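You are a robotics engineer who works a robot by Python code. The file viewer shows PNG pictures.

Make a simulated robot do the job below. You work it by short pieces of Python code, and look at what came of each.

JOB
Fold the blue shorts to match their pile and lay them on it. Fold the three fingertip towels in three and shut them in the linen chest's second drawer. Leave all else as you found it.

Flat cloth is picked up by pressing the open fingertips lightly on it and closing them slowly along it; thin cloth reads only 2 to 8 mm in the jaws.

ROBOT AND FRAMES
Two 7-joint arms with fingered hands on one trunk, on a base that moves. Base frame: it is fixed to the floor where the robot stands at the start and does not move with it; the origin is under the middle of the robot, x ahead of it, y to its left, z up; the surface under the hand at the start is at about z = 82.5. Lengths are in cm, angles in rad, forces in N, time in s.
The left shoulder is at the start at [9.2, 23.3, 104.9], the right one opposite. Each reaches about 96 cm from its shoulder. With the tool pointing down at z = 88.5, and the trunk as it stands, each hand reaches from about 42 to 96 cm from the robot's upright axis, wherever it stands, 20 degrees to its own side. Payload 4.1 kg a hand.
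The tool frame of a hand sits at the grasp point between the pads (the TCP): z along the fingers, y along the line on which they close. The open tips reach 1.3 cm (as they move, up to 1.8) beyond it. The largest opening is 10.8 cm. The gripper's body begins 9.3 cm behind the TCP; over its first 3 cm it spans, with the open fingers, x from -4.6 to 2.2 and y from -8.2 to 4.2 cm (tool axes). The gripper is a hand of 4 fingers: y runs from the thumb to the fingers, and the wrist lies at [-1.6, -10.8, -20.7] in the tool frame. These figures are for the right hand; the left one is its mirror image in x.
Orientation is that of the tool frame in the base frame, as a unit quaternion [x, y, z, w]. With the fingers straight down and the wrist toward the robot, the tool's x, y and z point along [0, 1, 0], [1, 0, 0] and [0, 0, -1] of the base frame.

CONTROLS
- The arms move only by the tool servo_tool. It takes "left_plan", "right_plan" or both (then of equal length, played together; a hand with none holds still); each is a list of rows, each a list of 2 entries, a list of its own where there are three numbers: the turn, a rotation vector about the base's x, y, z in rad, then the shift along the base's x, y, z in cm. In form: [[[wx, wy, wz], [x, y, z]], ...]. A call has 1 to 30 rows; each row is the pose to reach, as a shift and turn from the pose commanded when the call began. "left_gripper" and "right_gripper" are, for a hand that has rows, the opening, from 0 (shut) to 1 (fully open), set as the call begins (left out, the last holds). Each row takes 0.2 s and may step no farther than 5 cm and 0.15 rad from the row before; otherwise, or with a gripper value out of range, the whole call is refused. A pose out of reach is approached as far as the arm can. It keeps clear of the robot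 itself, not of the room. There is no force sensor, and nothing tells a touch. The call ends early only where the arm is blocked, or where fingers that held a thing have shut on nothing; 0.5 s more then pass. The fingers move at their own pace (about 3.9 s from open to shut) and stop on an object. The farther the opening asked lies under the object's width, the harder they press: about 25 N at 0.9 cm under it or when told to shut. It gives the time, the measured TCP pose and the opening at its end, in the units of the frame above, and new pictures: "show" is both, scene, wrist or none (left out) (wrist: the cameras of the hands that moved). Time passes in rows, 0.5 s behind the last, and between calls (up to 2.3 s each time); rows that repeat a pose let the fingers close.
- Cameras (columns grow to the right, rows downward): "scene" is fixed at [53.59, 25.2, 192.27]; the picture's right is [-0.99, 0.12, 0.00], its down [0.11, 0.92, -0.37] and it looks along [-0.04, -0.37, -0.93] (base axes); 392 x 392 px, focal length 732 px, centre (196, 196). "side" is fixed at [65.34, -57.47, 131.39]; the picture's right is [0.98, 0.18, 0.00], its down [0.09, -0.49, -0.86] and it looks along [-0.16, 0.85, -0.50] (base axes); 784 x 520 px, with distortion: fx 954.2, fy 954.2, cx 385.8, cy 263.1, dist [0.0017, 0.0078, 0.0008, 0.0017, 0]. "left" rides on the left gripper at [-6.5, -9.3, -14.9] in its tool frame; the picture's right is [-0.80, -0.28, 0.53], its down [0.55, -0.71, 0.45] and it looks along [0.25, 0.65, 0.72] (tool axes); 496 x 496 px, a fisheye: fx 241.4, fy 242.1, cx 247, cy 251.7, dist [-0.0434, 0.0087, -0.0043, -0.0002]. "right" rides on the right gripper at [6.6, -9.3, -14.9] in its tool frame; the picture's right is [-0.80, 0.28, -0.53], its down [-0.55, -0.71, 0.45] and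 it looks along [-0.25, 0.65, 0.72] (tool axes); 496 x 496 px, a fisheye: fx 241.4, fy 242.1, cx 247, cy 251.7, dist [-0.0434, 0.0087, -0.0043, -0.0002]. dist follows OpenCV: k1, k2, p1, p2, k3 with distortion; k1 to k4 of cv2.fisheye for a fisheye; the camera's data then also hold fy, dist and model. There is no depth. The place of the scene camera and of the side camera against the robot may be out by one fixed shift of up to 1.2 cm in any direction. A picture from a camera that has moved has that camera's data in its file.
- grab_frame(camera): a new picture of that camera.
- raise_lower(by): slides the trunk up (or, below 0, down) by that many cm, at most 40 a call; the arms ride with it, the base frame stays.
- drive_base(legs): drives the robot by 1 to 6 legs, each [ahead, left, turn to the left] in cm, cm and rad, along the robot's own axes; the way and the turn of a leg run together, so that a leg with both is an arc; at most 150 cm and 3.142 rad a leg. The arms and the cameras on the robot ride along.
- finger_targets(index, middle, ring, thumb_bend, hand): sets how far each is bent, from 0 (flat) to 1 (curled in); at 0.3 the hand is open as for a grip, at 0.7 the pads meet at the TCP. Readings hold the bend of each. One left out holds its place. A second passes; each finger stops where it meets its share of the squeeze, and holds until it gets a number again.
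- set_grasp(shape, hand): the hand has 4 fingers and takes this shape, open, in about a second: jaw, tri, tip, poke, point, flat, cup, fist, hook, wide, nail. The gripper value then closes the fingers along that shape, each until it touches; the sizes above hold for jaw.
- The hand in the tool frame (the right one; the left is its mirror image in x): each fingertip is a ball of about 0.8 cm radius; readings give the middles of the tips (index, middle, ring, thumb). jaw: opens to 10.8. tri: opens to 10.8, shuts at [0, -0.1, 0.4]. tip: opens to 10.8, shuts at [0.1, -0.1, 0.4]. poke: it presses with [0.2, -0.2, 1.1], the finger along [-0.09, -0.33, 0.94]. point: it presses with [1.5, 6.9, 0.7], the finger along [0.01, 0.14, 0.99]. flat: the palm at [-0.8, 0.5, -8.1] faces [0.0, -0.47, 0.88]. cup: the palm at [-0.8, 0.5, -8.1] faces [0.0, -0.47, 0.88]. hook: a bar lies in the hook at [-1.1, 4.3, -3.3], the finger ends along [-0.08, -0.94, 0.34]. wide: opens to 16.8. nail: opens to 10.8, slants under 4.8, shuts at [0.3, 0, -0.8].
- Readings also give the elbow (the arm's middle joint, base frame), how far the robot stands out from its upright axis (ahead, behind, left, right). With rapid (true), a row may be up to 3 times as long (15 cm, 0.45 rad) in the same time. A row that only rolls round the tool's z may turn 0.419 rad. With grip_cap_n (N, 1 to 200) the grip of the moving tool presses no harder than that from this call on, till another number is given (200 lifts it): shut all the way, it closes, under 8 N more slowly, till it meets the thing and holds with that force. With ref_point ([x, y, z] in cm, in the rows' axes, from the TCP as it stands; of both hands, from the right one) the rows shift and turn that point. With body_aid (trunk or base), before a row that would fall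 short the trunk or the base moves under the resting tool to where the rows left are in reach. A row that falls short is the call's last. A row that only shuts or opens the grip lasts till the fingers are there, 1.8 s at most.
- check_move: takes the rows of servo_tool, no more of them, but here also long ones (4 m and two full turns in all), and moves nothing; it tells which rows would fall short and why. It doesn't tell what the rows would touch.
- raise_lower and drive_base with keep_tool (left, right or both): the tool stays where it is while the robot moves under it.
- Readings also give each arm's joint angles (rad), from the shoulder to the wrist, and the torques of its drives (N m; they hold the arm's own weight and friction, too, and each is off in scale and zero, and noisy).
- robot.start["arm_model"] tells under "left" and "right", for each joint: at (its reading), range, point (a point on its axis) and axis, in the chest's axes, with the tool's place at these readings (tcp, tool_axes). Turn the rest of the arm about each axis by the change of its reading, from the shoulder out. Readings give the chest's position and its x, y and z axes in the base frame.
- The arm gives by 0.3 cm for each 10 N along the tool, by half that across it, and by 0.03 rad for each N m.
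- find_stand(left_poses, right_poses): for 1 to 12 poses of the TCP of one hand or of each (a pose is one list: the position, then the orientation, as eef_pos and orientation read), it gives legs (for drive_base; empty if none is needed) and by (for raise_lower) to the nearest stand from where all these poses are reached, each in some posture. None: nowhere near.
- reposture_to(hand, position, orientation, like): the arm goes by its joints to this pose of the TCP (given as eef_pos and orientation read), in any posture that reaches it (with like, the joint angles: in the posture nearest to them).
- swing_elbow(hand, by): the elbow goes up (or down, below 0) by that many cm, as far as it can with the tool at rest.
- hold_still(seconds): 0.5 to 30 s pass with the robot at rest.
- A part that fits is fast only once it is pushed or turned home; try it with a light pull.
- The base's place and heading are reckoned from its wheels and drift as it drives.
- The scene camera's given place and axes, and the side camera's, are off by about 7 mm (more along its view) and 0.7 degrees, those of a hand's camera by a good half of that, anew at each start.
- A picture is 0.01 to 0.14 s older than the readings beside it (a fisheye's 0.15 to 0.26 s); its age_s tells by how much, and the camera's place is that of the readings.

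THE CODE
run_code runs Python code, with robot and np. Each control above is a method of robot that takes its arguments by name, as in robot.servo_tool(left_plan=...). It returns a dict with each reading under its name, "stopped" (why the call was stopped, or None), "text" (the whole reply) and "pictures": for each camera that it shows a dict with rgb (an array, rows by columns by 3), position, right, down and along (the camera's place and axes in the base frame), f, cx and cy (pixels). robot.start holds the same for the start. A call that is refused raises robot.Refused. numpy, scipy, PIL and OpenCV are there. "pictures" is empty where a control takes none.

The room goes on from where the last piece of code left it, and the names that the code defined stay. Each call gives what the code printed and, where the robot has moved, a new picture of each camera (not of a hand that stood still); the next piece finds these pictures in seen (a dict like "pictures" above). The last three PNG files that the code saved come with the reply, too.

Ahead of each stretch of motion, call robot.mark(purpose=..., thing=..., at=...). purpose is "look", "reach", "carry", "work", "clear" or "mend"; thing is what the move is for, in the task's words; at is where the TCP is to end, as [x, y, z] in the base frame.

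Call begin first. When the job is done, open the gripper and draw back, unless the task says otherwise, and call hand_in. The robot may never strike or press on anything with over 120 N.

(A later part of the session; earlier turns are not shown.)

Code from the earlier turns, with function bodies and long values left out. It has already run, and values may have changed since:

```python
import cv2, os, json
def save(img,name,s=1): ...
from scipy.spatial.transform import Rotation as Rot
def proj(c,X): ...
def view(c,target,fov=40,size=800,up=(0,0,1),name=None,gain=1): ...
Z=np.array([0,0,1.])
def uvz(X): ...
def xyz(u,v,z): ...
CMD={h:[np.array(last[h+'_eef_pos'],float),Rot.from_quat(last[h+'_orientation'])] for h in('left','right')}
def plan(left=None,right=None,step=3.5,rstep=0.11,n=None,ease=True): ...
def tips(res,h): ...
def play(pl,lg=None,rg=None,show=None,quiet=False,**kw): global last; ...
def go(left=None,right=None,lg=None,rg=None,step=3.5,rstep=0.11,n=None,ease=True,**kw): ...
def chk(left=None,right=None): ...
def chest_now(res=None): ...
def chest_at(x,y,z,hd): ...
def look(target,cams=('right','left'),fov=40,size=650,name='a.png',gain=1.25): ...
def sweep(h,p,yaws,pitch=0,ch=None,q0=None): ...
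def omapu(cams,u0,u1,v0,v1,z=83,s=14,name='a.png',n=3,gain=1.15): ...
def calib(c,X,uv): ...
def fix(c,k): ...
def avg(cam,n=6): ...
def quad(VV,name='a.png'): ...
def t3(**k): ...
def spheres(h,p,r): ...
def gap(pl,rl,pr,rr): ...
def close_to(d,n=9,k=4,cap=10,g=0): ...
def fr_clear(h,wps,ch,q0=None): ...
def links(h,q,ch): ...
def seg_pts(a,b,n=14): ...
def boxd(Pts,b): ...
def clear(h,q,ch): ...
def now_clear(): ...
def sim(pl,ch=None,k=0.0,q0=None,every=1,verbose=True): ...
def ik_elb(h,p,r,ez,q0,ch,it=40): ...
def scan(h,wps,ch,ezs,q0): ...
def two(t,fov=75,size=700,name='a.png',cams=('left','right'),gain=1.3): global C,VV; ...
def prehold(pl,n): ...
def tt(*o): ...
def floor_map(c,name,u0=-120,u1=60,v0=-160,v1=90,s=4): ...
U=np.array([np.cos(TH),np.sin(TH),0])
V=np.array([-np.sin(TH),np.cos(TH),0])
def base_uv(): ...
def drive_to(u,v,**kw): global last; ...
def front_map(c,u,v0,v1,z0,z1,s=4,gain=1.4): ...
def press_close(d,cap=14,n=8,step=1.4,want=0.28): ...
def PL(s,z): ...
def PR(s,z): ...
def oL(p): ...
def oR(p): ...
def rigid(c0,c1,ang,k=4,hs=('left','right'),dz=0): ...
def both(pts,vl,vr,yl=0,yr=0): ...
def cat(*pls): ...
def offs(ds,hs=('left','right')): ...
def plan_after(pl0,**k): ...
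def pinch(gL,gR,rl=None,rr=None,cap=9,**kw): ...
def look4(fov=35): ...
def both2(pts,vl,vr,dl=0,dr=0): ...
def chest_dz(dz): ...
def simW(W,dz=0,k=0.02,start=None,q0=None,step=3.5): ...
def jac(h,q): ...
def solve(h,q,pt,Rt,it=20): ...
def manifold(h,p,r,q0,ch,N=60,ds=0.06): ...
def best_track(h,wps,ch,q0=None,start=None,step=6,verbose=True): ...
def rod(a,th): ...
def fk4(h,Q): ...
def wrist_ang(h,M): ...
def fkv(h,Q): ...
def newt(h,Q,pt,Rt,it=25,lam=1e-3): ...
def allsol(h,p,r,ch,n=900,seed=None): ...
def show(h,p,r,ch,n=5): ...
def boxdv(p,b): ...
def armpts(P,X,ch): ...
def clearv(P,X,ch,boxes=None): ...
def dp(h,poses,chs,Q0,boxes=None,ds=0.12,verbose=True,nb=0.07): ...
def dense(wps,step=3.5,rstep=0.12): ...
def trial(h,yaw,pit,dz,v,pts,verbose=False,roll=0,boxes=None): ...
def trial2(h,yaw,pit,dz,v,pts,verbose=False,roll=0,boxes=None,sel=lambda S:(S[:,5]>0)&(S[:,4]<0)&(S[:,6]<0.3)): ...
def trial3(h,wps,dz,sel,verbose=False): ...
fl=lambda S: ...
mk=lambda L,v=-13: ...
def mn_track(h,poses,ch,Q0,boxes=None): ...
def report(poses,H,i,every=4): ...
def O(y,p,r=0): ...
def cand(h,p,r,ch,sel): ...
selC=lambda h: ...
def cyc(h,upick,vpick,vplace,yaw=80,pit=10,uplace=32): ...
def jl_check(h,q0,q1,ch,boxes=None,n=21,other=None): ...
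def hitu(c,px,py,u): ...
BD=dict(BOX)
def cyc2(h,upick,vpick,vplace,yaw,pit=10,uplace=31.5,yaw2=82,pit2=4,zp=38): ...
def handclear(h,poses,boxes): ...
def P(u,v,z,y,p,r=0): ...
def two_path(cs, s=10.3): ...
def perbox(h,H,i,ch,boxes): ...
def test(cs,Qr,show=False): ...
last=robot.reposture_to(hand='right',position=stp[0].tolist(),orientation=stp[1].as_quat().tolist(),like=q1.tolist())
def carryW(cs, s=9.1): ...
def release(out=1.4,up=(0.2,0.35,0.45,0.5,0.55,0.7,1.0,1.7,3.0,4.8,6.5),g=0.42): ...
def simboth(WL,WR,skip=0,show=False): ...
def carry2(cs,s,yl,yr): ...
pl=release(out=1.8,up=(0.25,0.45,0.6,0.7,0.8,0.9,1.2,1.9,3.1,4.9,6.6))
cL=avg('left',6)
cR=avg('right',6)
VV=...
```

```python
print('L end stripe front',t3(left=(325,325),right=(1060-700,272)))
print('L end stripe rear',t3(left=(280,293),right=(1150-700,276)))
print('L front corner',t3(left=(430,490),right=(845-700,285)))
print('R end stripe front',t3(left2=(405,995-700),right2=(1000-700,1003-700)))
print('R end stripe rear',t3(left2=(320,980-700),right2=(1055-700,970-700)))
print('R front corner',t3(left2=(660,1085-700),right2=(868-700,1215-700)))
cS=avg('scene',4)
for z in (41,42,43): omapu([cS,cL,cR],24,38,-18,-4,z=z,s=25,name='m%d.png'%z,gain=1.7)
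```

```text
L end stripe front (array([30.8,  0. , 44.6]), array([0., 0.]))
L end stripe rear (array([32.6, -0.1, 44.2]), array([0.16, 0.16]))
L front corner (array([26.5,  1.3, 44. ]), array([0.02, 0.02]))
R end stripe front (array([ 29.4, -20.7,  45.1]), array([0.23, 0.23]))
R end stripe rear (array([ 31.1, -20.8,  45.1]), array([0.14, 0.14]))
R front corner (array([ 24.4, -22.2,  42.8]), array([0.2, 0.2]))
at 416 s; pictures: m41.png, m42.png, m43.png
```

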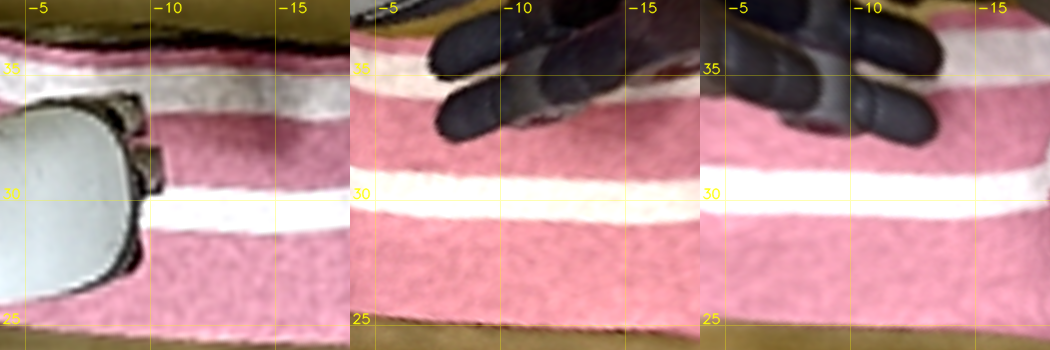

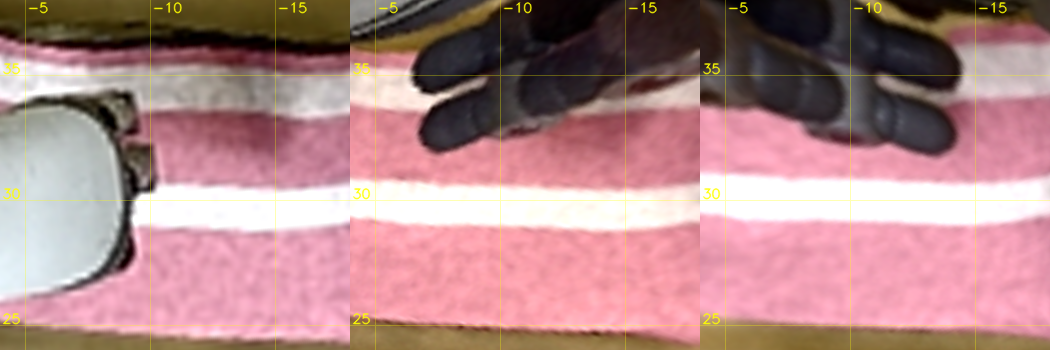

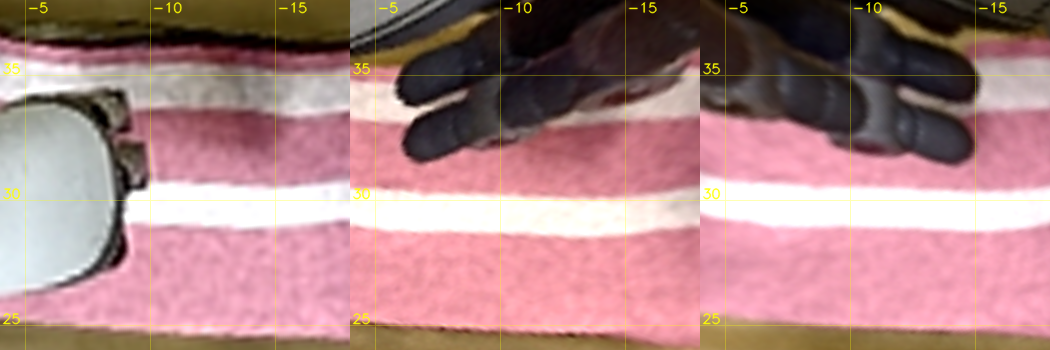

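```python
A_L=[P(30.7,-1.6,48.2,-83,1),P(30.7,-2.3,46.6,-83,3)]; A_R=[P(30.2,-19.8,48.4,87,1),P(29.8,-18.7,46.9,87,3)]
B_L=[P(30.7,-1.7,44.6,-83,3),P(30.7,-1.0,42.7,-83,3)]; B_R=[P(29.8,-19.7,44.6,87,3),P(29.8,-20.6,42.7,87,3)]
C_L=[P(30.7,-1.0,44,-83,2),P(30.7,-1.0,49,-83,1)]; C_R=[P(29.8,-20.6,44,87,2),P(29.8,-20.6,49,87,1)]
simboth(A_L+B_L,A_R+B_R)
pl=plan(left=A_L,right=A_R,n=8,ease=False); pl=plan_after(pl,left=B_L,right=B_R,n=5,ease=False)
print(min(gap(pl['left'][0][i],pl['left'][1][i],pl['right'][0][i],pl['right'][1][i]) for i in range(13)))
```

```text
left m [1.01] {'counter': (5.6, 4), 'dfront': (4.5, 4), 'pile': (4.3, 4), 'thandle': (3.6, 0)} n 5 hand 2.5 [ 0.11  0.61 -0.91  1.09 -1.36  0.62  1.3 ] [ 9. 24. 84.]
right m [0.47] {'counter': (5.0, 0), 'dfront': (5.3, 4), 'dside': (1.9, 4)} n 5 hand 2.7 [ 0.56  0.43 -1.82  1.15 -0.58  0.06  1.19] [ 24. -55.  86.]
7.451085988112194
at 416 s; pictures: none, as the robot has not moved
```

```python
A_L=[P(30.7,-1.6,48.2,-83,0),P(30.7,-2.3,46.6,-83,0)]; A_R=[P(30.3,-19.8,48.4,87,0),P(30.0,-18.7,46.9,87,0)]
B_L=[P(30.7,-1.7,44.6,-83,0),P(30.7,-1.0,42.6,-83,0)]; B_R=[P(30.0,-19.7,44.6,87,0),P(30.0,-20.6,42.6,87,0)]
C_L=[P(30.7,-1.0,44,-83,0),P(30.7,-1.0,49.5,-83,0)]; C_R=[P(30.0,-20.6,44,87,0),P(30.3,-20.3,49.5,87,0)]
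pl=plan(left=A_L,right=A_R,n=8,ease=False); pl=plan_after(pl,left=B_L,right=B_R,n=5,ease=False)
robot.mark(purpose='work',thing='pink fingertip towel',at=B_L[-1][0].round(1).tolist())
play(pl,lg=0.0,rg=0.0,grip_cap_n=9)
look({'left':xyz(30.8,-3,42),'right':xyz(30.8,-20,42)},fov=50,size=750,gain=1.8,name='b.png')
robot.mark(purpose='clear',thing='pink fingertip towel',at=C_L[-1][0].round(1).tolist())
go(left=C_L,right=C_R,step=2.0)
look({'left':xyz(30.8,-4,42),'right':xyz(30.8,-19,42)},fov=55,size=750,gain=1.8)
omapu(['scene','left','right'],20,42,-28,6,z=42,s=17,name='c.png',gain=1.7)
```

```text
left pos [29.46, -8.87, 42.66] err [ 0.03 -0.06  0.06] [-0.004  0.004  0.   ] w 0.0 bend [0.7, 0.71, 0.72, 0.7] elbow [15.9, 20.9, 84.8]
   tips [[28.52, -9.13, 42.13], [30.45, -9.16, 42.19], [32.19, -9.26, 42.63], [29.43, -8.25, 42.24]] tq [7.0, 9.7, 4.51, 2.54, 0.57, -0.03, 0.12] q [0.131, 0.628, -0.955, 1.122, -1.443, 0.593, 1.417]
right pos [23.62, -27.58, 42.71] err [-0.12 -0.    0.11] [0.001 0.004 0.001] w 0.0 bend [0.7, 0.71, 0.72, 0.7] elbow [11.3, -59.3, 87.5]
   tips [[22.78, -27.25, 42.28], [24.61, -27.81, 42.25], [26.13, -28.39, 42.73], [23.35, -28.11, 42.39]] tq [11.37, 4.17, 3.02, 4.93, -0.28, 0.21, 0.12] q [0.637, 0.415, -1.943, 1.189, -0.503, -0.021, 1.229]
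left pos [29.44, -8.8, 49.45] err [ 0.01  0.01 -0.05] [-0.004  0.004  0.   ] w 0.0 bend [0.7, 0.71, 0.71, 0.7] elbow [17.6, 25.3, 88.4]
   tips [[28.54, -8.91, 49.09], [30.37, -9.3, 48.97], [32.09, -9.61, 49.43], [29.47, -8.0, 49.09]] tq [7.34, 10.03, 5.92, 3.07, 1.33, -0.03, 0.02] q [0.155, 0.782, -0.981, 1.405, -1.59, 0.599, 1.721]
right pos [24.15, -27.29, 49.52] err [0.04 0.08 0.02] [-0.001  0.004 -0.001] w 0.0 bend [0.7, 0.71, 0.71, 0.7] elbow [16.5, -62.0, 93.2]
   tips [[23.31, -26.78, 49.09], [25.25, -27.22, 49.09], [26.85, -27.71, 49.48], [23.8, -28.03, 49.1]] tq [14.57, 4.57, 4.64, 6.22, -0.52, 0.22, 0.13] q [0.838, 0.485, -2.093, 1.477, -0.422, -0.183, 1.323]
at 422 s; pictures: scene, right, left, side, b.png, a.png, c.png
```

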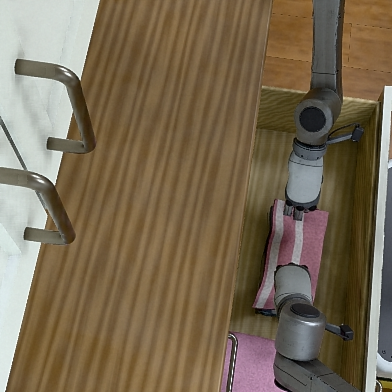

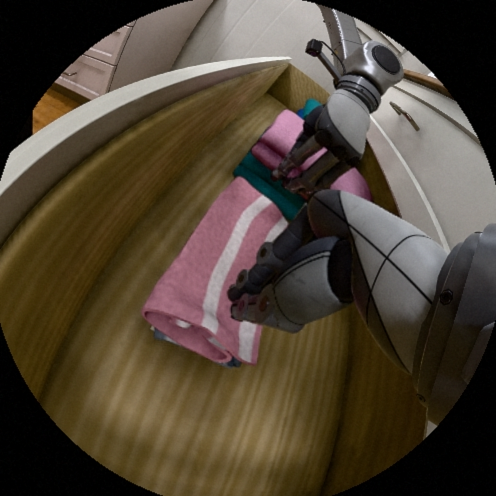

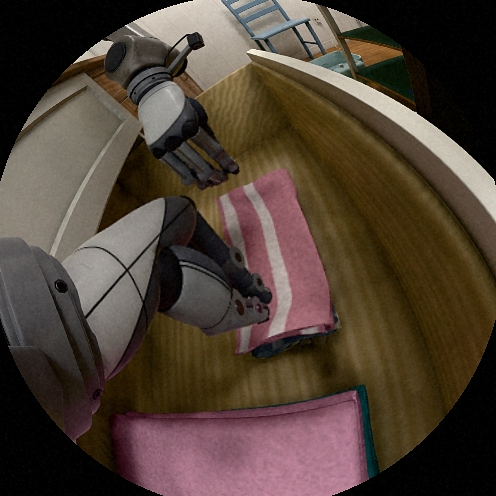

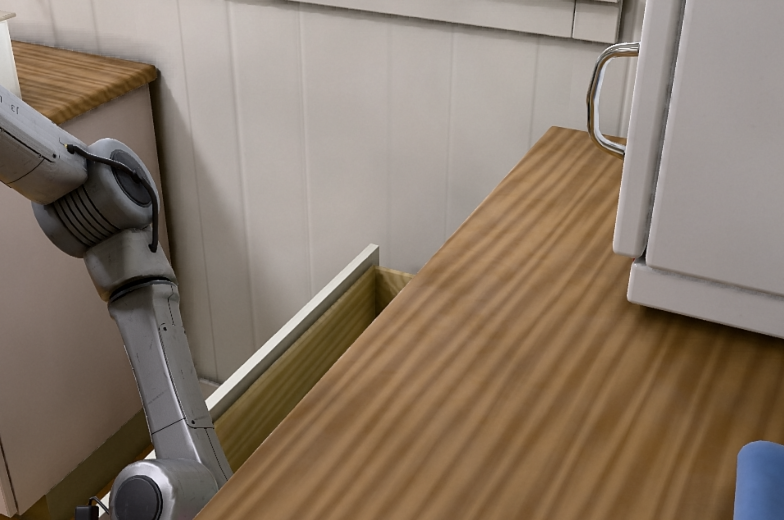

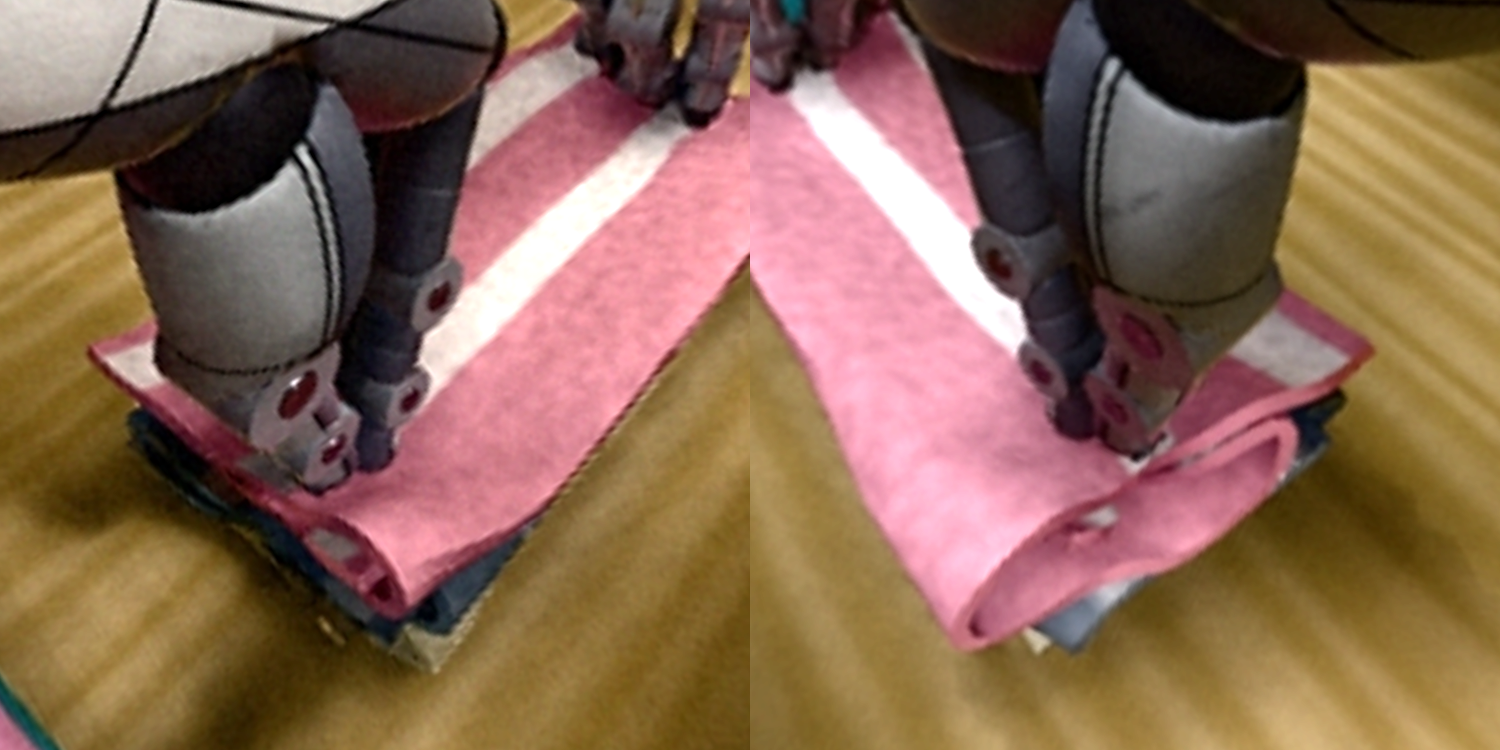

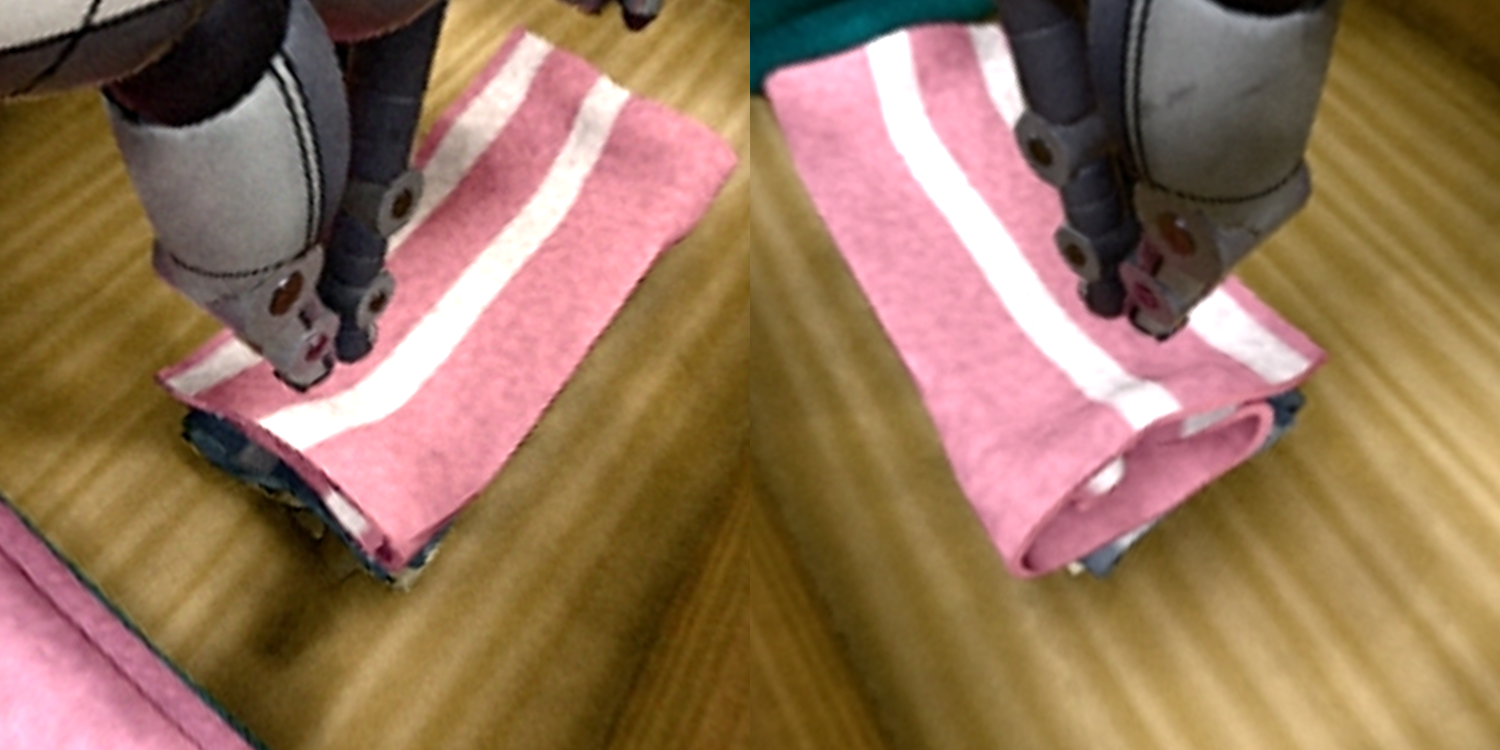

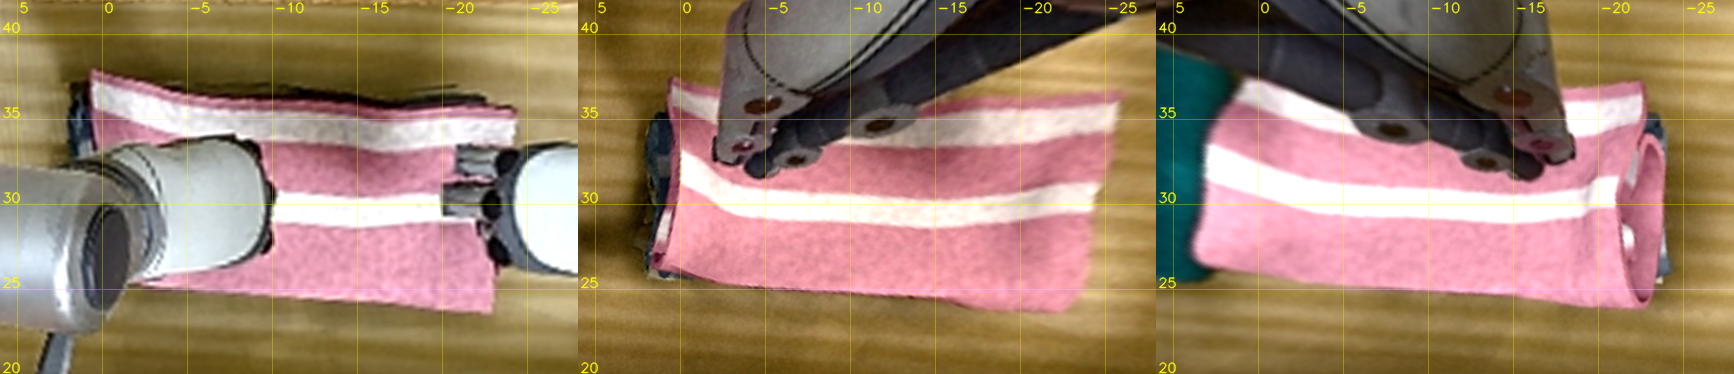

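```python
ch=chest_now()
rP=O(-5,40)
opts={
'a':[P(29,3,57,-80,0),P(22,16,63,-68,4),P(11,28,62,-50,10),P(8.5,31,54,-30,22),(xyz(10,30,49.5),O(-12,35)),(xyz(13,29.5,48.5),rP)],
'b':[P(29,4,57,-80,0),P(22,18,63,-68,4),P(11,31,62,-50,10),P(8.5,35,54,-30,22),(xyz(10,34,49.5),O(-12,35)),(xyz(13,33.5,48.5),rP)],
}
for k,W in opts.items():
    W=W+[(W[-1][0]+30.7*U,rP)]
    poses=dense([tuple(CMD['left'])]+W); mm,cc,j,H=mn_track('left',poses,ch,[last['left_joint angles']],BD)
    print(k,mm.round(2),perbox('left',H,0,ch,{a:b for a,b in BD.items()}),'min elb u',min(h[3][0][0] for h in H).round(1),'hand',round(handclear('left',poses[:-11],BD),1)); report(poses,H,0,3)
WR=[P(29.5,-19.5,58,86,0),P(27.5,-18.5,68,84,2),P(26,-18,74,82,3)]
poses=dense([tuple(CMD['right'])]+WR); mm,cc,j,H=mn_track('right',poses,ch,[last['right_joint angles']],BD); print(mm,perbox('right',H,0,ch,BD),handclear('right',poses,BD)); report(poses,H,0,3)
```

```text
a [0.27] {'counter': (5.8, 0), 'dfront': (-5.5, 30), 'behind': (3.0, 15), 'pile': (1.1, 32), 'thandle': (3.6, 0)} min elb u -21.4 hand 2.9
    [31. -1. 50.] [ 0.16  0.78 -0.98  1.4  -1.59  0.6   1.72] m 1.11 j4 c 3.6 elb [11. 29. 88.]
    [29.  3. 57.] [ 0.12  0.99 -0.94  1.67 -1.63  0.59  1.91] m 0.84 j4 c 5.7 elb [ 9. 35. 94.]
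    [25. 11. 61.] [-0.14  1.18 -0.79  1.77 -1.34  0.49  1.66] m 0.74 j4 c 14.0 elb [  1.  39. 100.]
    [20. 18. 63.] [-0.53  1.22 -0.49  1.78 -0.98  0.5   1.27] m 0.62 j1 c 14.7 elb [ -8.  39. 104.]
    [13. 26. 62.] [-0.83  1.06 -0.21  1.66 -0.75  0.64  0.97] m 0.32 j1 c 6.1 elb [-17.  35. 105.]
    [10. 29. 58.] [-0.84  0.83 -0.12  1.41 -0.58  0.81  0.77] m 0.31 j1 c 3.0 elb [-21.  29.  99.]
    [ 9. 31. 53.] [-0.74  0.61 -0.06  1.13 -0.42  0.96  0.61] m 0.41 j1 c 4.3 elb [-21.  24.  93.]
    [10. 30. 50.] [-0.64  0.42  0.01  0.92 -0.27  1.08  0.48] m 0.51 j1 c 6.5 elb [-18.  18.  87.]
    [16. 30. 48.] [-0.54  0.34  0.06  0.91 -0.22  1.03  0.44] m 0.61 j1 c 10.0 elb [-15.  16.  84.]
    [27. 29. 48.] [-0.4   0.34  0.04  0.93 -0.24  0.87  0.48] m 0.74 j2 c 3.4 elb [-10.  17.  83.]
    [37. 30. 48.] [-0.22  0.35  0.02  0.85 -0.24  0.77  0.5 ] m 0.76 j2 c -5.5 elb [-3. 17. 81.]
    [44. 30. 48.] [-0.07  0.36 -0.01  0.72 -0.22  0.74  0.5 ] m 0.69 j4 c -3.8 elb [ 3. 18. 81.]
b [0.29] {'counter': (5.8, 0), 'dfront': (-5.5, 30), 'behind': (4.4, 15), 'pile': (1.0, 32), 'thandle': (3.6, 0)} min elb u -19.8 hand 2.9
    [31. -1. 50.] [ 0.16  0.78 -0.98  1.4  -1.59  0.6   1.72] m 1.11 j4 c 3.6 elb [11. 29. 88.]
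    [29.  4. 57.] [ 0.1   1.01 -0.93  1.66 -1.59  0.6   1.87] m 0.85 j4 c 6.0 elb [ 8. 35. 94.]
    [25. 12. 61.] [-0.17  1.19 -0.75  1.75 -1.28  0.52  1.58] m 0.76 j4 c 13.9 elb [  0.  39. 100.]
    [20. 21. 63.] [-0.55  1.22 -0.45  1.74 -0.93  0.55  1.21] m 0.60 j1 c 14.3 elb [ -8.  39. 104.]
    [13. 28. 62.] [-0.82  1.08 -0.19  1.59 -0.71  0.71  0.93] m 0.33 j1 c 6.6 elb [-17.  35. 105.]
    [10. 33. 58.] [-0.8   0.86 -0.11  1.31 -0.54  0.88  0.75] m 0.35 j1 c 4.4 elb [-20.  31.  99.]
    [ 9. 35. 53.] [-0.68  0.66 -0.08  1.   -0.37  1.05  0.61] m 0.47 j1 c 6.4 elb [-19.  26.  93.]
    [10. 34. 50.] [-0.57  0.49 -0.02  0.78 -0.22  1.17  0.49] m 0.58 j1 c 9.0 elb [-16.  21.  87.]
    [16. 34. 48.] [-0.48  0.41  0.03  0.77 -0.17  1.1   0.46] m 0.67 j1 c 12.2 elb [-13.  18.  84.]
    [27. 34. 48.] [-0.35  0.41  0.02  0.8  -0.19  0.94  0.5 ] m 0.77 j4 c 3.4 elb [-8. 19. 83.]
    [37. 34. 48.] [-0.16  0.42 -0.01  0.7  -0.18  0.86  0.52] m 0.67 j4 c -5.5 elb [-0. 20. 82.]
    [44. 34. 48.] [ 0.01  0.43 -0.05  0.53 -0.16  0.86  0.51] m 0.50 j4 c -3.4 elb [ 7. 20. 82.]
[0.22095618] {'counter': (4.5, 2), 'table': (5.7, 2)} 4.86742107181648
    [ 30. -20.  50.] [ 0.83  0.49 -2.09  1.47 -0.43 -0.17  1.32] m 0.48 j3 c 5.3 elb [ 32. -56.  93.]
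    [ 30. -20.  58.] [ 1.04  0.53 -2.2   1.78 -0.34 -0.36  1.39] m 0.36 j3 c 4.7 elb [ 36. -56. 100.]
    [ 28. -18.  68.] [ 1.22  0.59 -2.24  2.11 -0.28 -0.56  1.43] m 0.33 j3 c 9.0 elb [ 39. -56. 107.]
    [ 26. -18.  74.] [ 1.31  0.62 -2.24  2.29 -0.23 -0.69  1.46] m 0.22 j4 c 13.1 elb [ 40. -56. 110.]
at 422 s; pictures: none, as the robot has not moved
```

```python
WL=[P(29,3,57,-80,0),P(22,16,63,-68,4),P(11,28,62.5,-50,10),P(8.3,31,54.5,-30,22),(xyz(9.5,30.5,50),O(-13,34)),(xyz(12.2,30,48.5),rP)]
WR=[P(29.6,-19.8,57,86,0),P(28.6,-19.3,63,85,1),P(28.2,-19.1,66,84,2),P(28.05,-19.0,67.4,84,2),P(28,-19,67.9,84,2),P(28,-19,68,84,2)]
a=chk(left=WL,right=WR); assert 'short' not in a['text']
pl=plan(left=WL,right=WR,step=3.5); n=len(pl['left'][0]); print(n,'hand',handclear('left',[(pl['left'][0][i],pl['left'][1][i]) for i in range(n-3)],BD))
robot.mark(purpose='reach',thing="linen chest's second drawer",at=WL[-1][0].round(1).tolist())
play(pl,lg=0.0,grip_cap_n=200)
print(uvz(last['left_elbow']),[uvz(t).round(1).tolist() for t in tips(last,'left')])
look({'left':CMD['left'][0]+2*U,'right':xyz(30,-11,42)},fov=60,size=750,gain=1.6)
omapu(['scene'],14,44,-30,14,z=42,s=22,name='b.png',gain=1.5)
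```

```text
every row is in reach
left fingertips at the last pose, as now bent (base frame): [[19.6, 24.9, 48.3], [20.3, 26.7, 48.4], [20.7, 28.3, 48.7], [19.1, 25.9, 47.7]]
right fingertips at the last pose, as now bent (base frame): [[21.5, -25.0, 67.6], [23.3, -25.6, 67.6], [24.9, -26.1, 68.0], [21.8, -26.2, 67.6]]
24 hand 3.6450915087386377
left pos [19.46, 25.87, 48.44] err [ 0.   -0.02 -0.06] [-0.004 -0.     0.004] w 0.0 bend [0.7, 0.71, 0.71, 0.69] elbow [-11.6, 19.3, 85.2]
   tips [[19.55, 24.9, 48.32], [20.27, 26.63, 48.31], [20.7, 28.33, 48.7], [19.01, 25.89, 47.7]] tq [-5.52, 10.44, 4.09, 1.58, 0.17, 0.69, 0.17] q [-0.569, 0.339, 0.063, 0.838, -0.208, 1.127, 0.431]
right pos [22.28, -25.51, 68.0] err [0.06 0.01 0.  ] [-0.002  0.001 -0.001] w 0.0 bend [0.7, 0.71, 0.71, 0.7] elbow [23.9, -64.3, 107.3]
   tips [[21.48, -24.94, 67.58], [23.38, -25.63, 67.6], [24.96, -26.07, 67.98], [21.88, -26.19, 67.62]] tq [16.36, 5.59, 5.0, 7.09, -0.96, 0.13, 0.14] q [1.237, 0.597, -2.257, 2.1, -0.305, -0.541, 1.477]
[-16.14525444  15.69652061  85.2       ] [[12.5, 29.1, 48.3], [12.8, 30.9, 48.3], [12.8, 32.7, 48.7], [11.8, 29.9, 47.7]]
at 430 s; pictures: scene, right, left, side, a.png, b.png
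```

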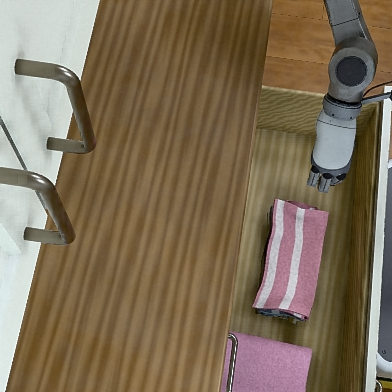

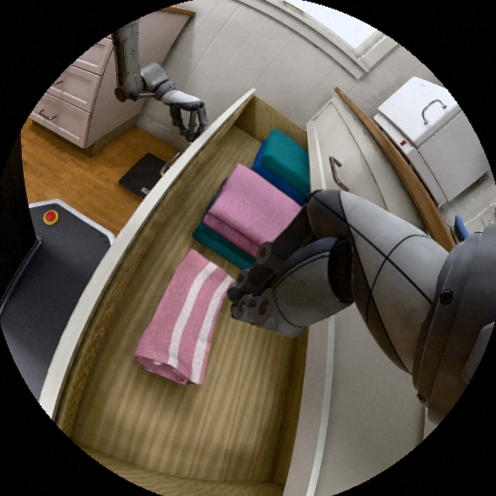

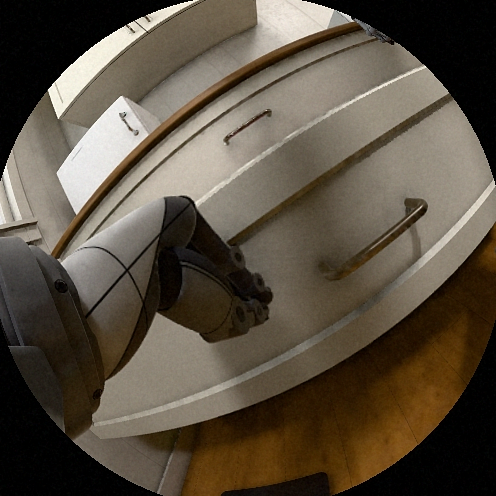

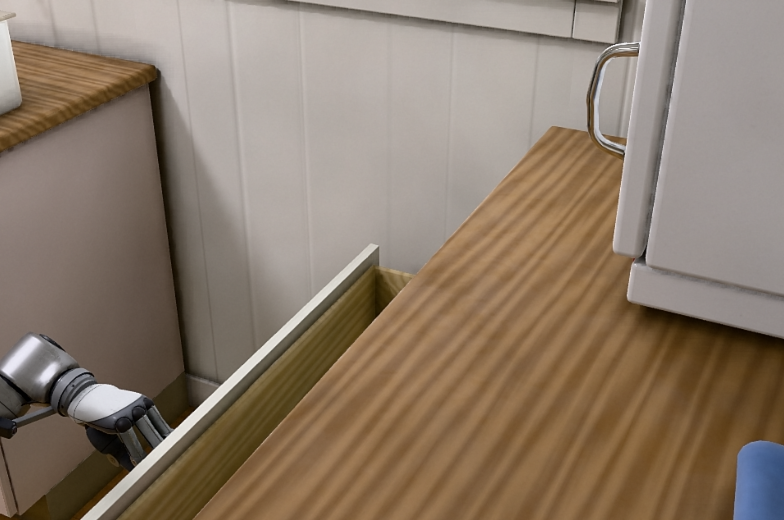

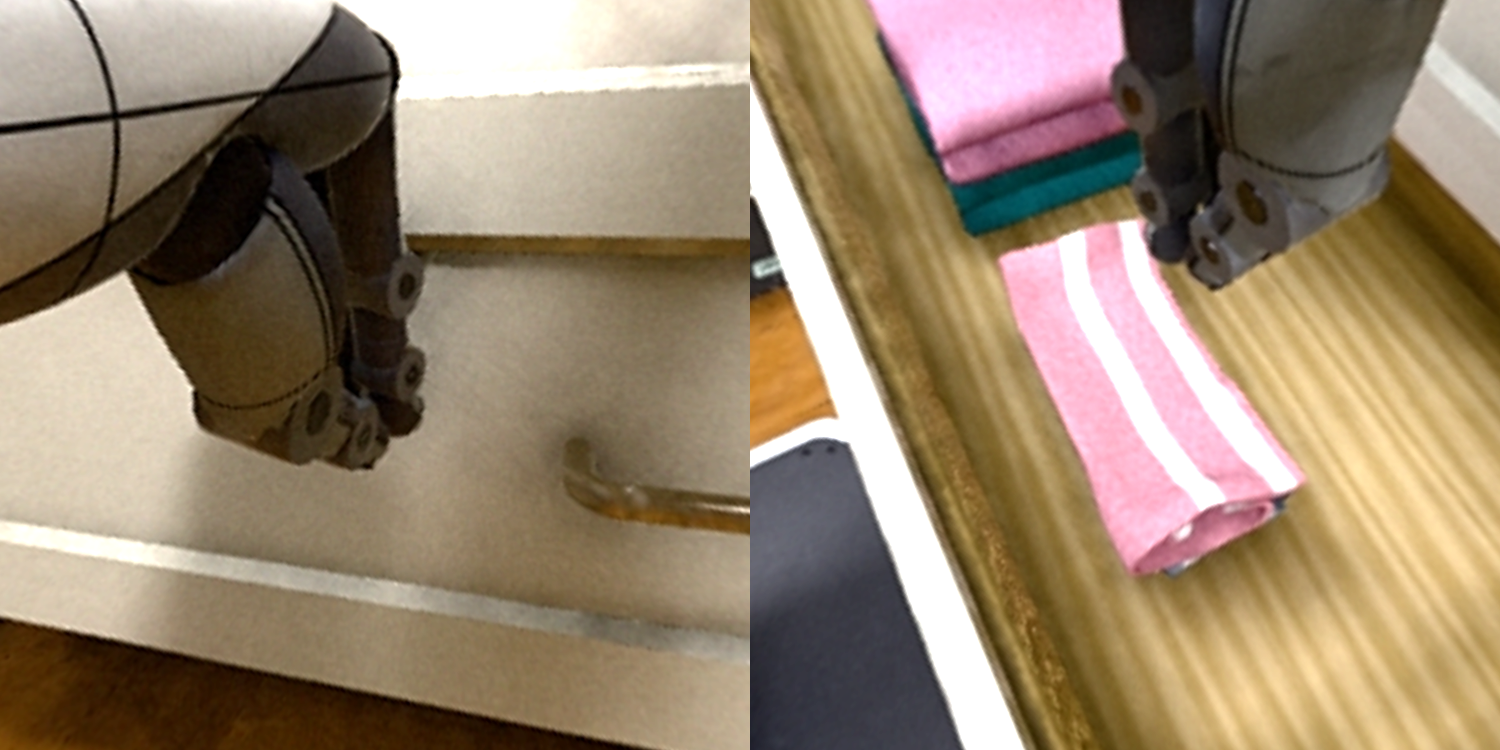

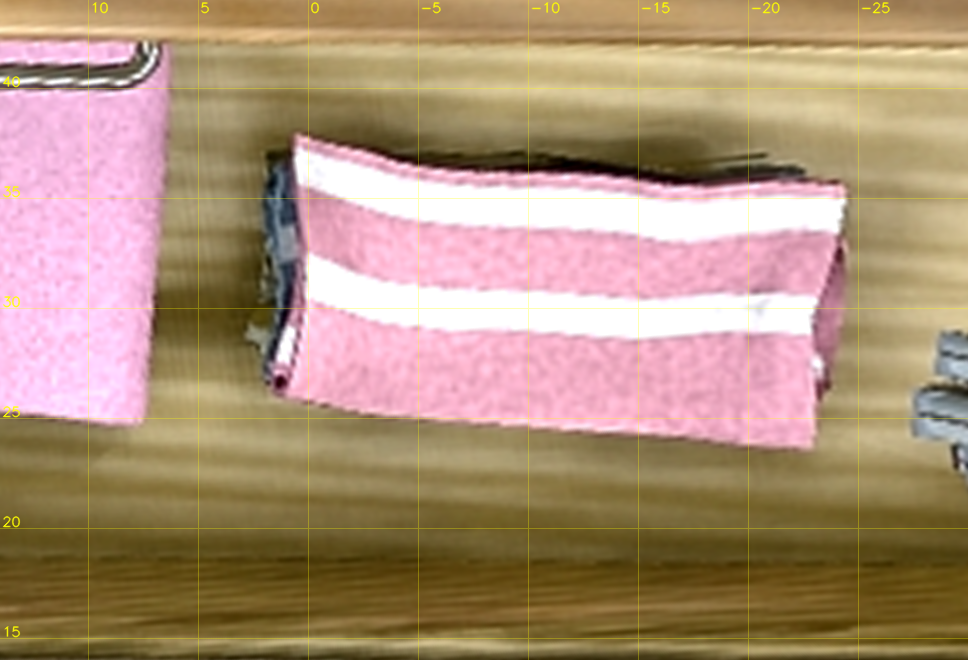

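```python
us=[13.2,14.0,14.8,15.9,17.4]+list(np.linspace(19.4,38,10))+[39.8,41.1,42.1,42.8,43.3]
pl={'left':(np.array([xyz(u,30,48.5) for u in us]),Rot.concatenate([rP]*len(us)))}
robot.mark(purpose='work',thing="linen chest's second drawer",at=xyz(43.3,30,48.5).round(1).tolist())
play(pl)
print(uvz(last['left_eef_pos']).round(2),[uvz(t).round(2).tolist() for t in tips(last,'left')])
cR=avg('right',5); cL=avg('left',5)
VV={'right':view(cR,xyz(44.5,-10,57),75,800,gain=1.3),'left':view(cL,xyz(44.5,10,48),100,800,gain=1.5)}
save(np.hstack([VV['left']['rgb'],VV['right']['rgb']]),'a.png')
```

```text
left pos [49.06, 17.97, 48.43] err [-0.47  0.03 -0.07] [-0.003 -0.006  0.008] w 0.0 bend [0.7, 0.73, 0.72, 0.69] elbow [7.3, 16.4, 80.8]
   tips [[49.15, 17.0, 48.2], [49.25, 19.0, 48.12], [49.93, 20.55, 48.57], [48.55, 18.03, 47.61]] tq [10.91, 13.87, 4.4, 4.58, 0.19, 0.62, 0.08] q [-0.082, 0.363, -0.007, 0.724, -0.197, 0.759, 0.489]
[42.84 29.91 48.43] [[43.18, 28.99, 48.2], [42.77, 30.95, 48.12], [43.03, 32.62, 48.57], [42.34, 29.83, 47.61]]
at 435 s; pictures: scene, left, side, a.png
```

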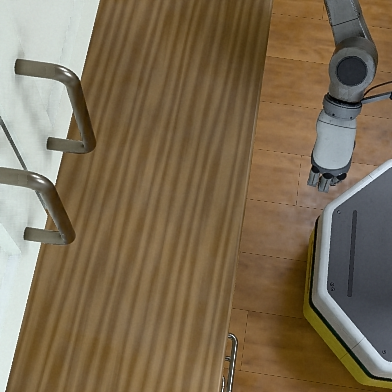

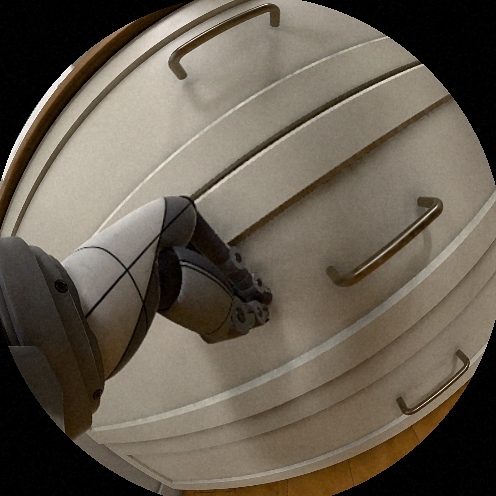

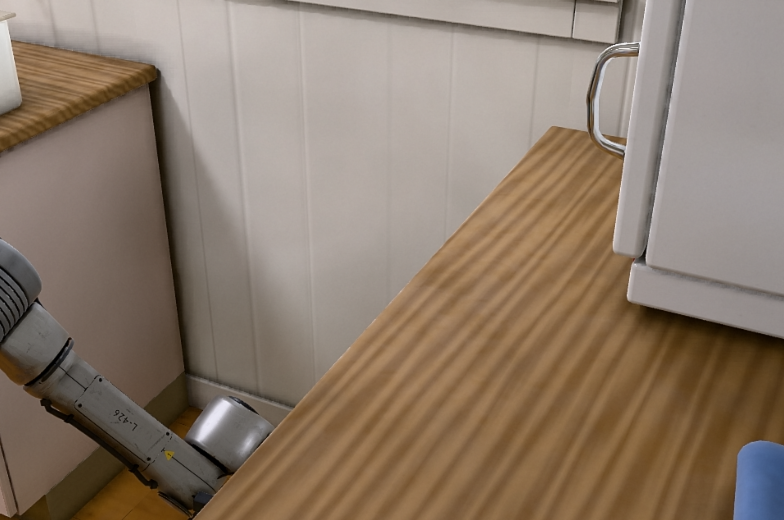

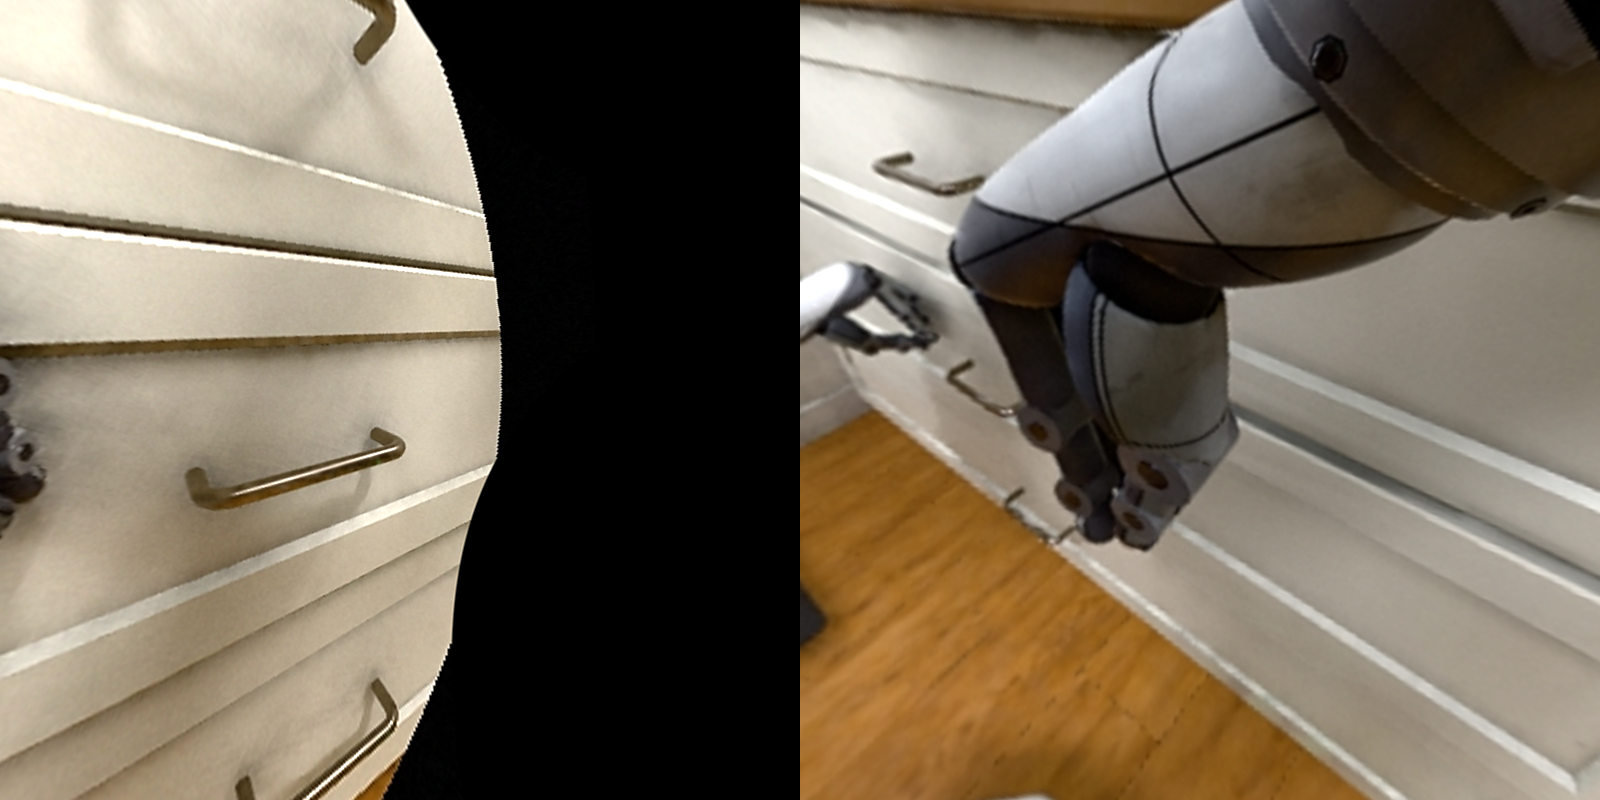

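```python
us=[43.7,44.1,44.4,44.6]
pl={'left':(np.array([xyz(u,30,48.5) for u in us]),Rot.concatenate([rP]*len(us)))}
robot.mark(purpose='work',thing="linen chest's second drawer",at=xyz(44.6,30,48.5).round(1).tolist())
play(pl)
print(uvz(last['left_eef_pos']).round(2),[uvz(t).round(2).tolist() for t in tips(last,'left')])
cR=avg('right',5); cL=avg('left',5)
VV={'right':view(cR,xyz(44.5,-18,56),45,800,gain=1.3),'left':view(cL,xyz(44.5,15,50),100,800,gain=1.5)}
save(np.hstack([VV['left']['rgb'],VV['right']['rgb']]),'a.png')
```

```text
left pos [50.03, 17.75, 48.44] err [-0.75  0.14 -0.06] [-0.002 -0.012  0.01 ] w 0.0 bend [0.7, 0.73, 0.72, 0.68] elbow [8.4, 16.0, 80.8]
   tips [[50.12, 16.78, 48.21], [50.16, 18.76, 48.15], [50.8, 20.38, 48.51], [49.46, 17.85, 47.55]] tq [14.9, 14.52, 5.0, 5.91, 0.56, 0.57, -0.04] q [-0.052, 0.363, -0.01, 0.689, -0.19, 0.768, 0.48]
[43.84 29.94 48.44] [[44.17, 29.02, 48.21], [43.71, 30.95, 48.15], [43.9, 32.68, 48.51], [43.26, 29.9, 47.55]]
at 436 s; pictures: scene, left, side, a.png
```

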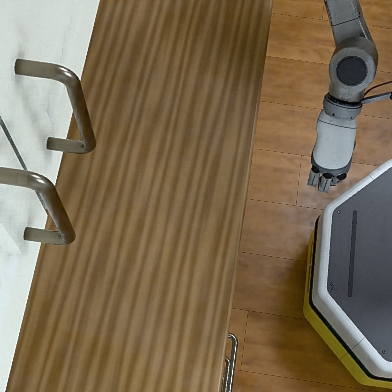

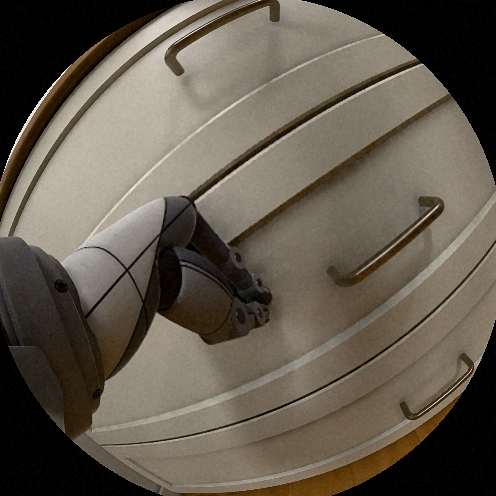

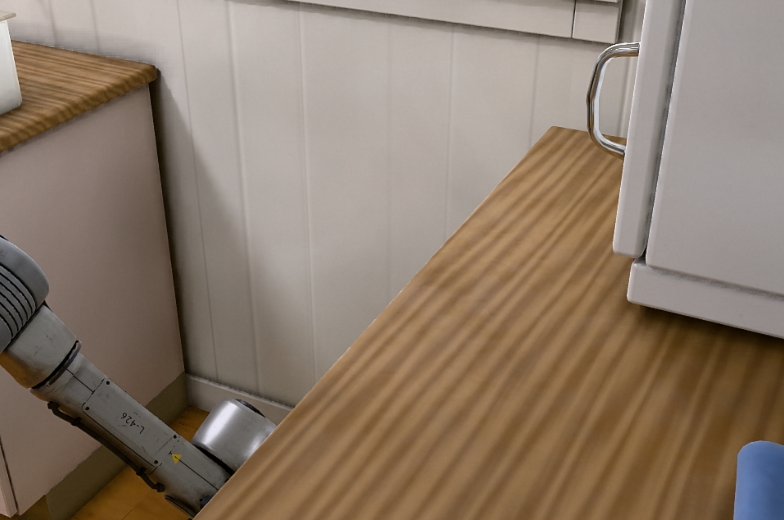

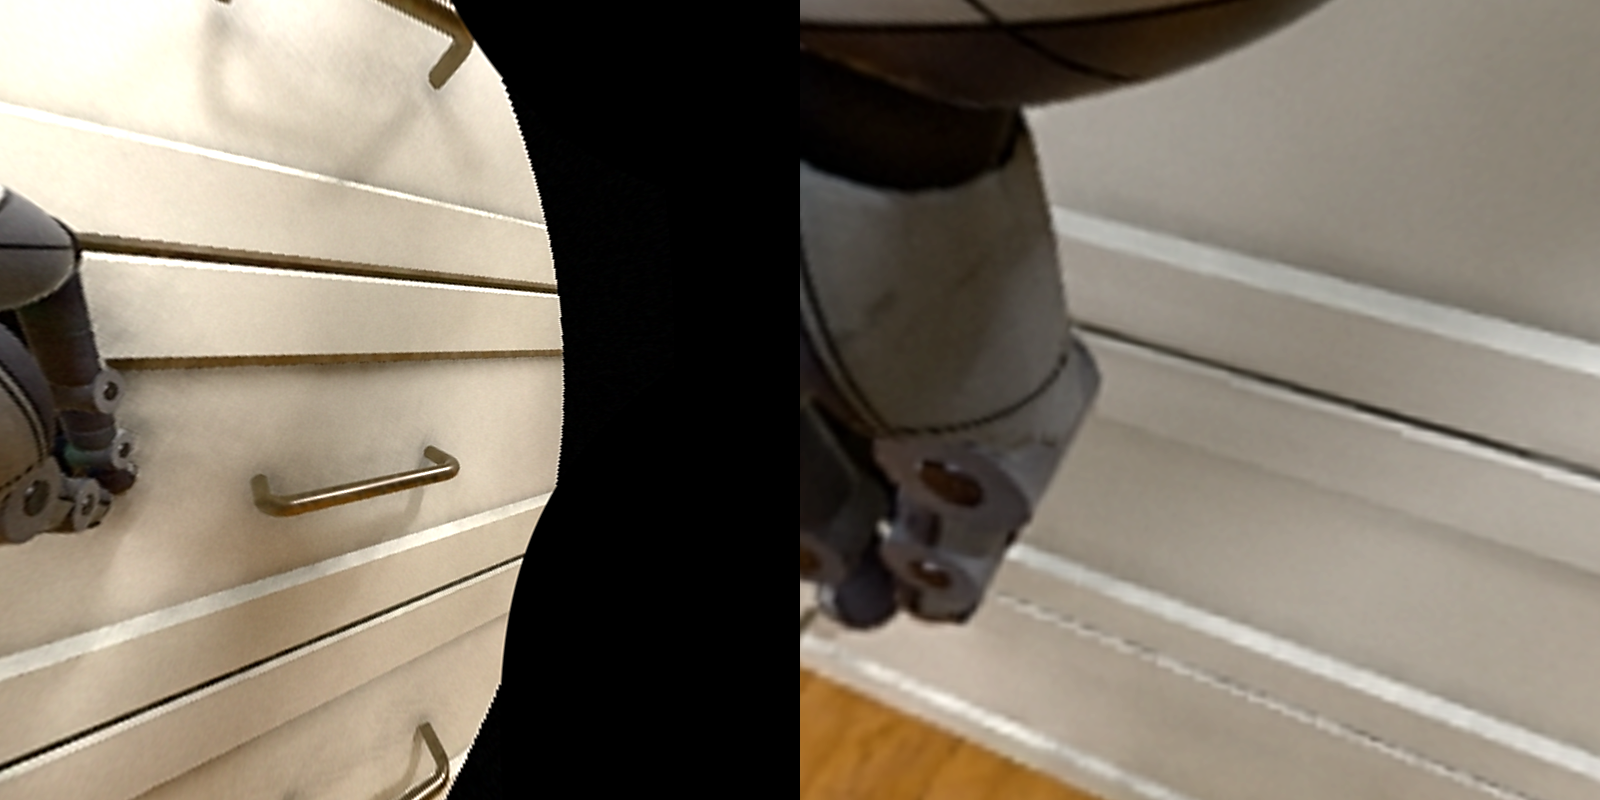

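```python
def front_map(c,u,v0=5,v1=32,z0=15,z1=75,s=16,gain=1.5):
    vv,zz=np.meshgrid(np.arange(v1,v0,-1/s),np.arange(z1,z0,-1/s))
    X=u*U+vv[...,None]*V+zz[...,None]*Z
    uv=proj(c,X).astype(np.float32)
    im=cv2.remap(np.ascontiguousarray(c['rgb']).astype(np.uint8),uv[...,0],uv[...,1],cv2.INTER_CUBIC)
    im=np.clip(im.astype(float)*gain,0,255).astype(np.uint8)
    for v in range(v0,v1+1,1):
        x=int((v1-v)*s)
        if v%5==0: cv2.line(im,(x,0),(x,im.shape[0]),(0,160,255),1); cv2.putText(im,str(v),(x+2,12),0,0.4,(255,0,0))
    for z in range(z0,z1,5): cv2.putText(im,str(z),(2,int((z1-z)*s)),0,0.4,(255,0,0))
    return im
cL=avg('left',8); print(uvz(cL['position']))
save(np.hstack([front_map(cL,41.6),front_map(cL,45.0),front_map(cR,41.6),front_map(cR,45.0)]),'a.png')
```

```text
[26.58244867 24.69983042 53.69      ]
at 436 s; pictures: a.png
```

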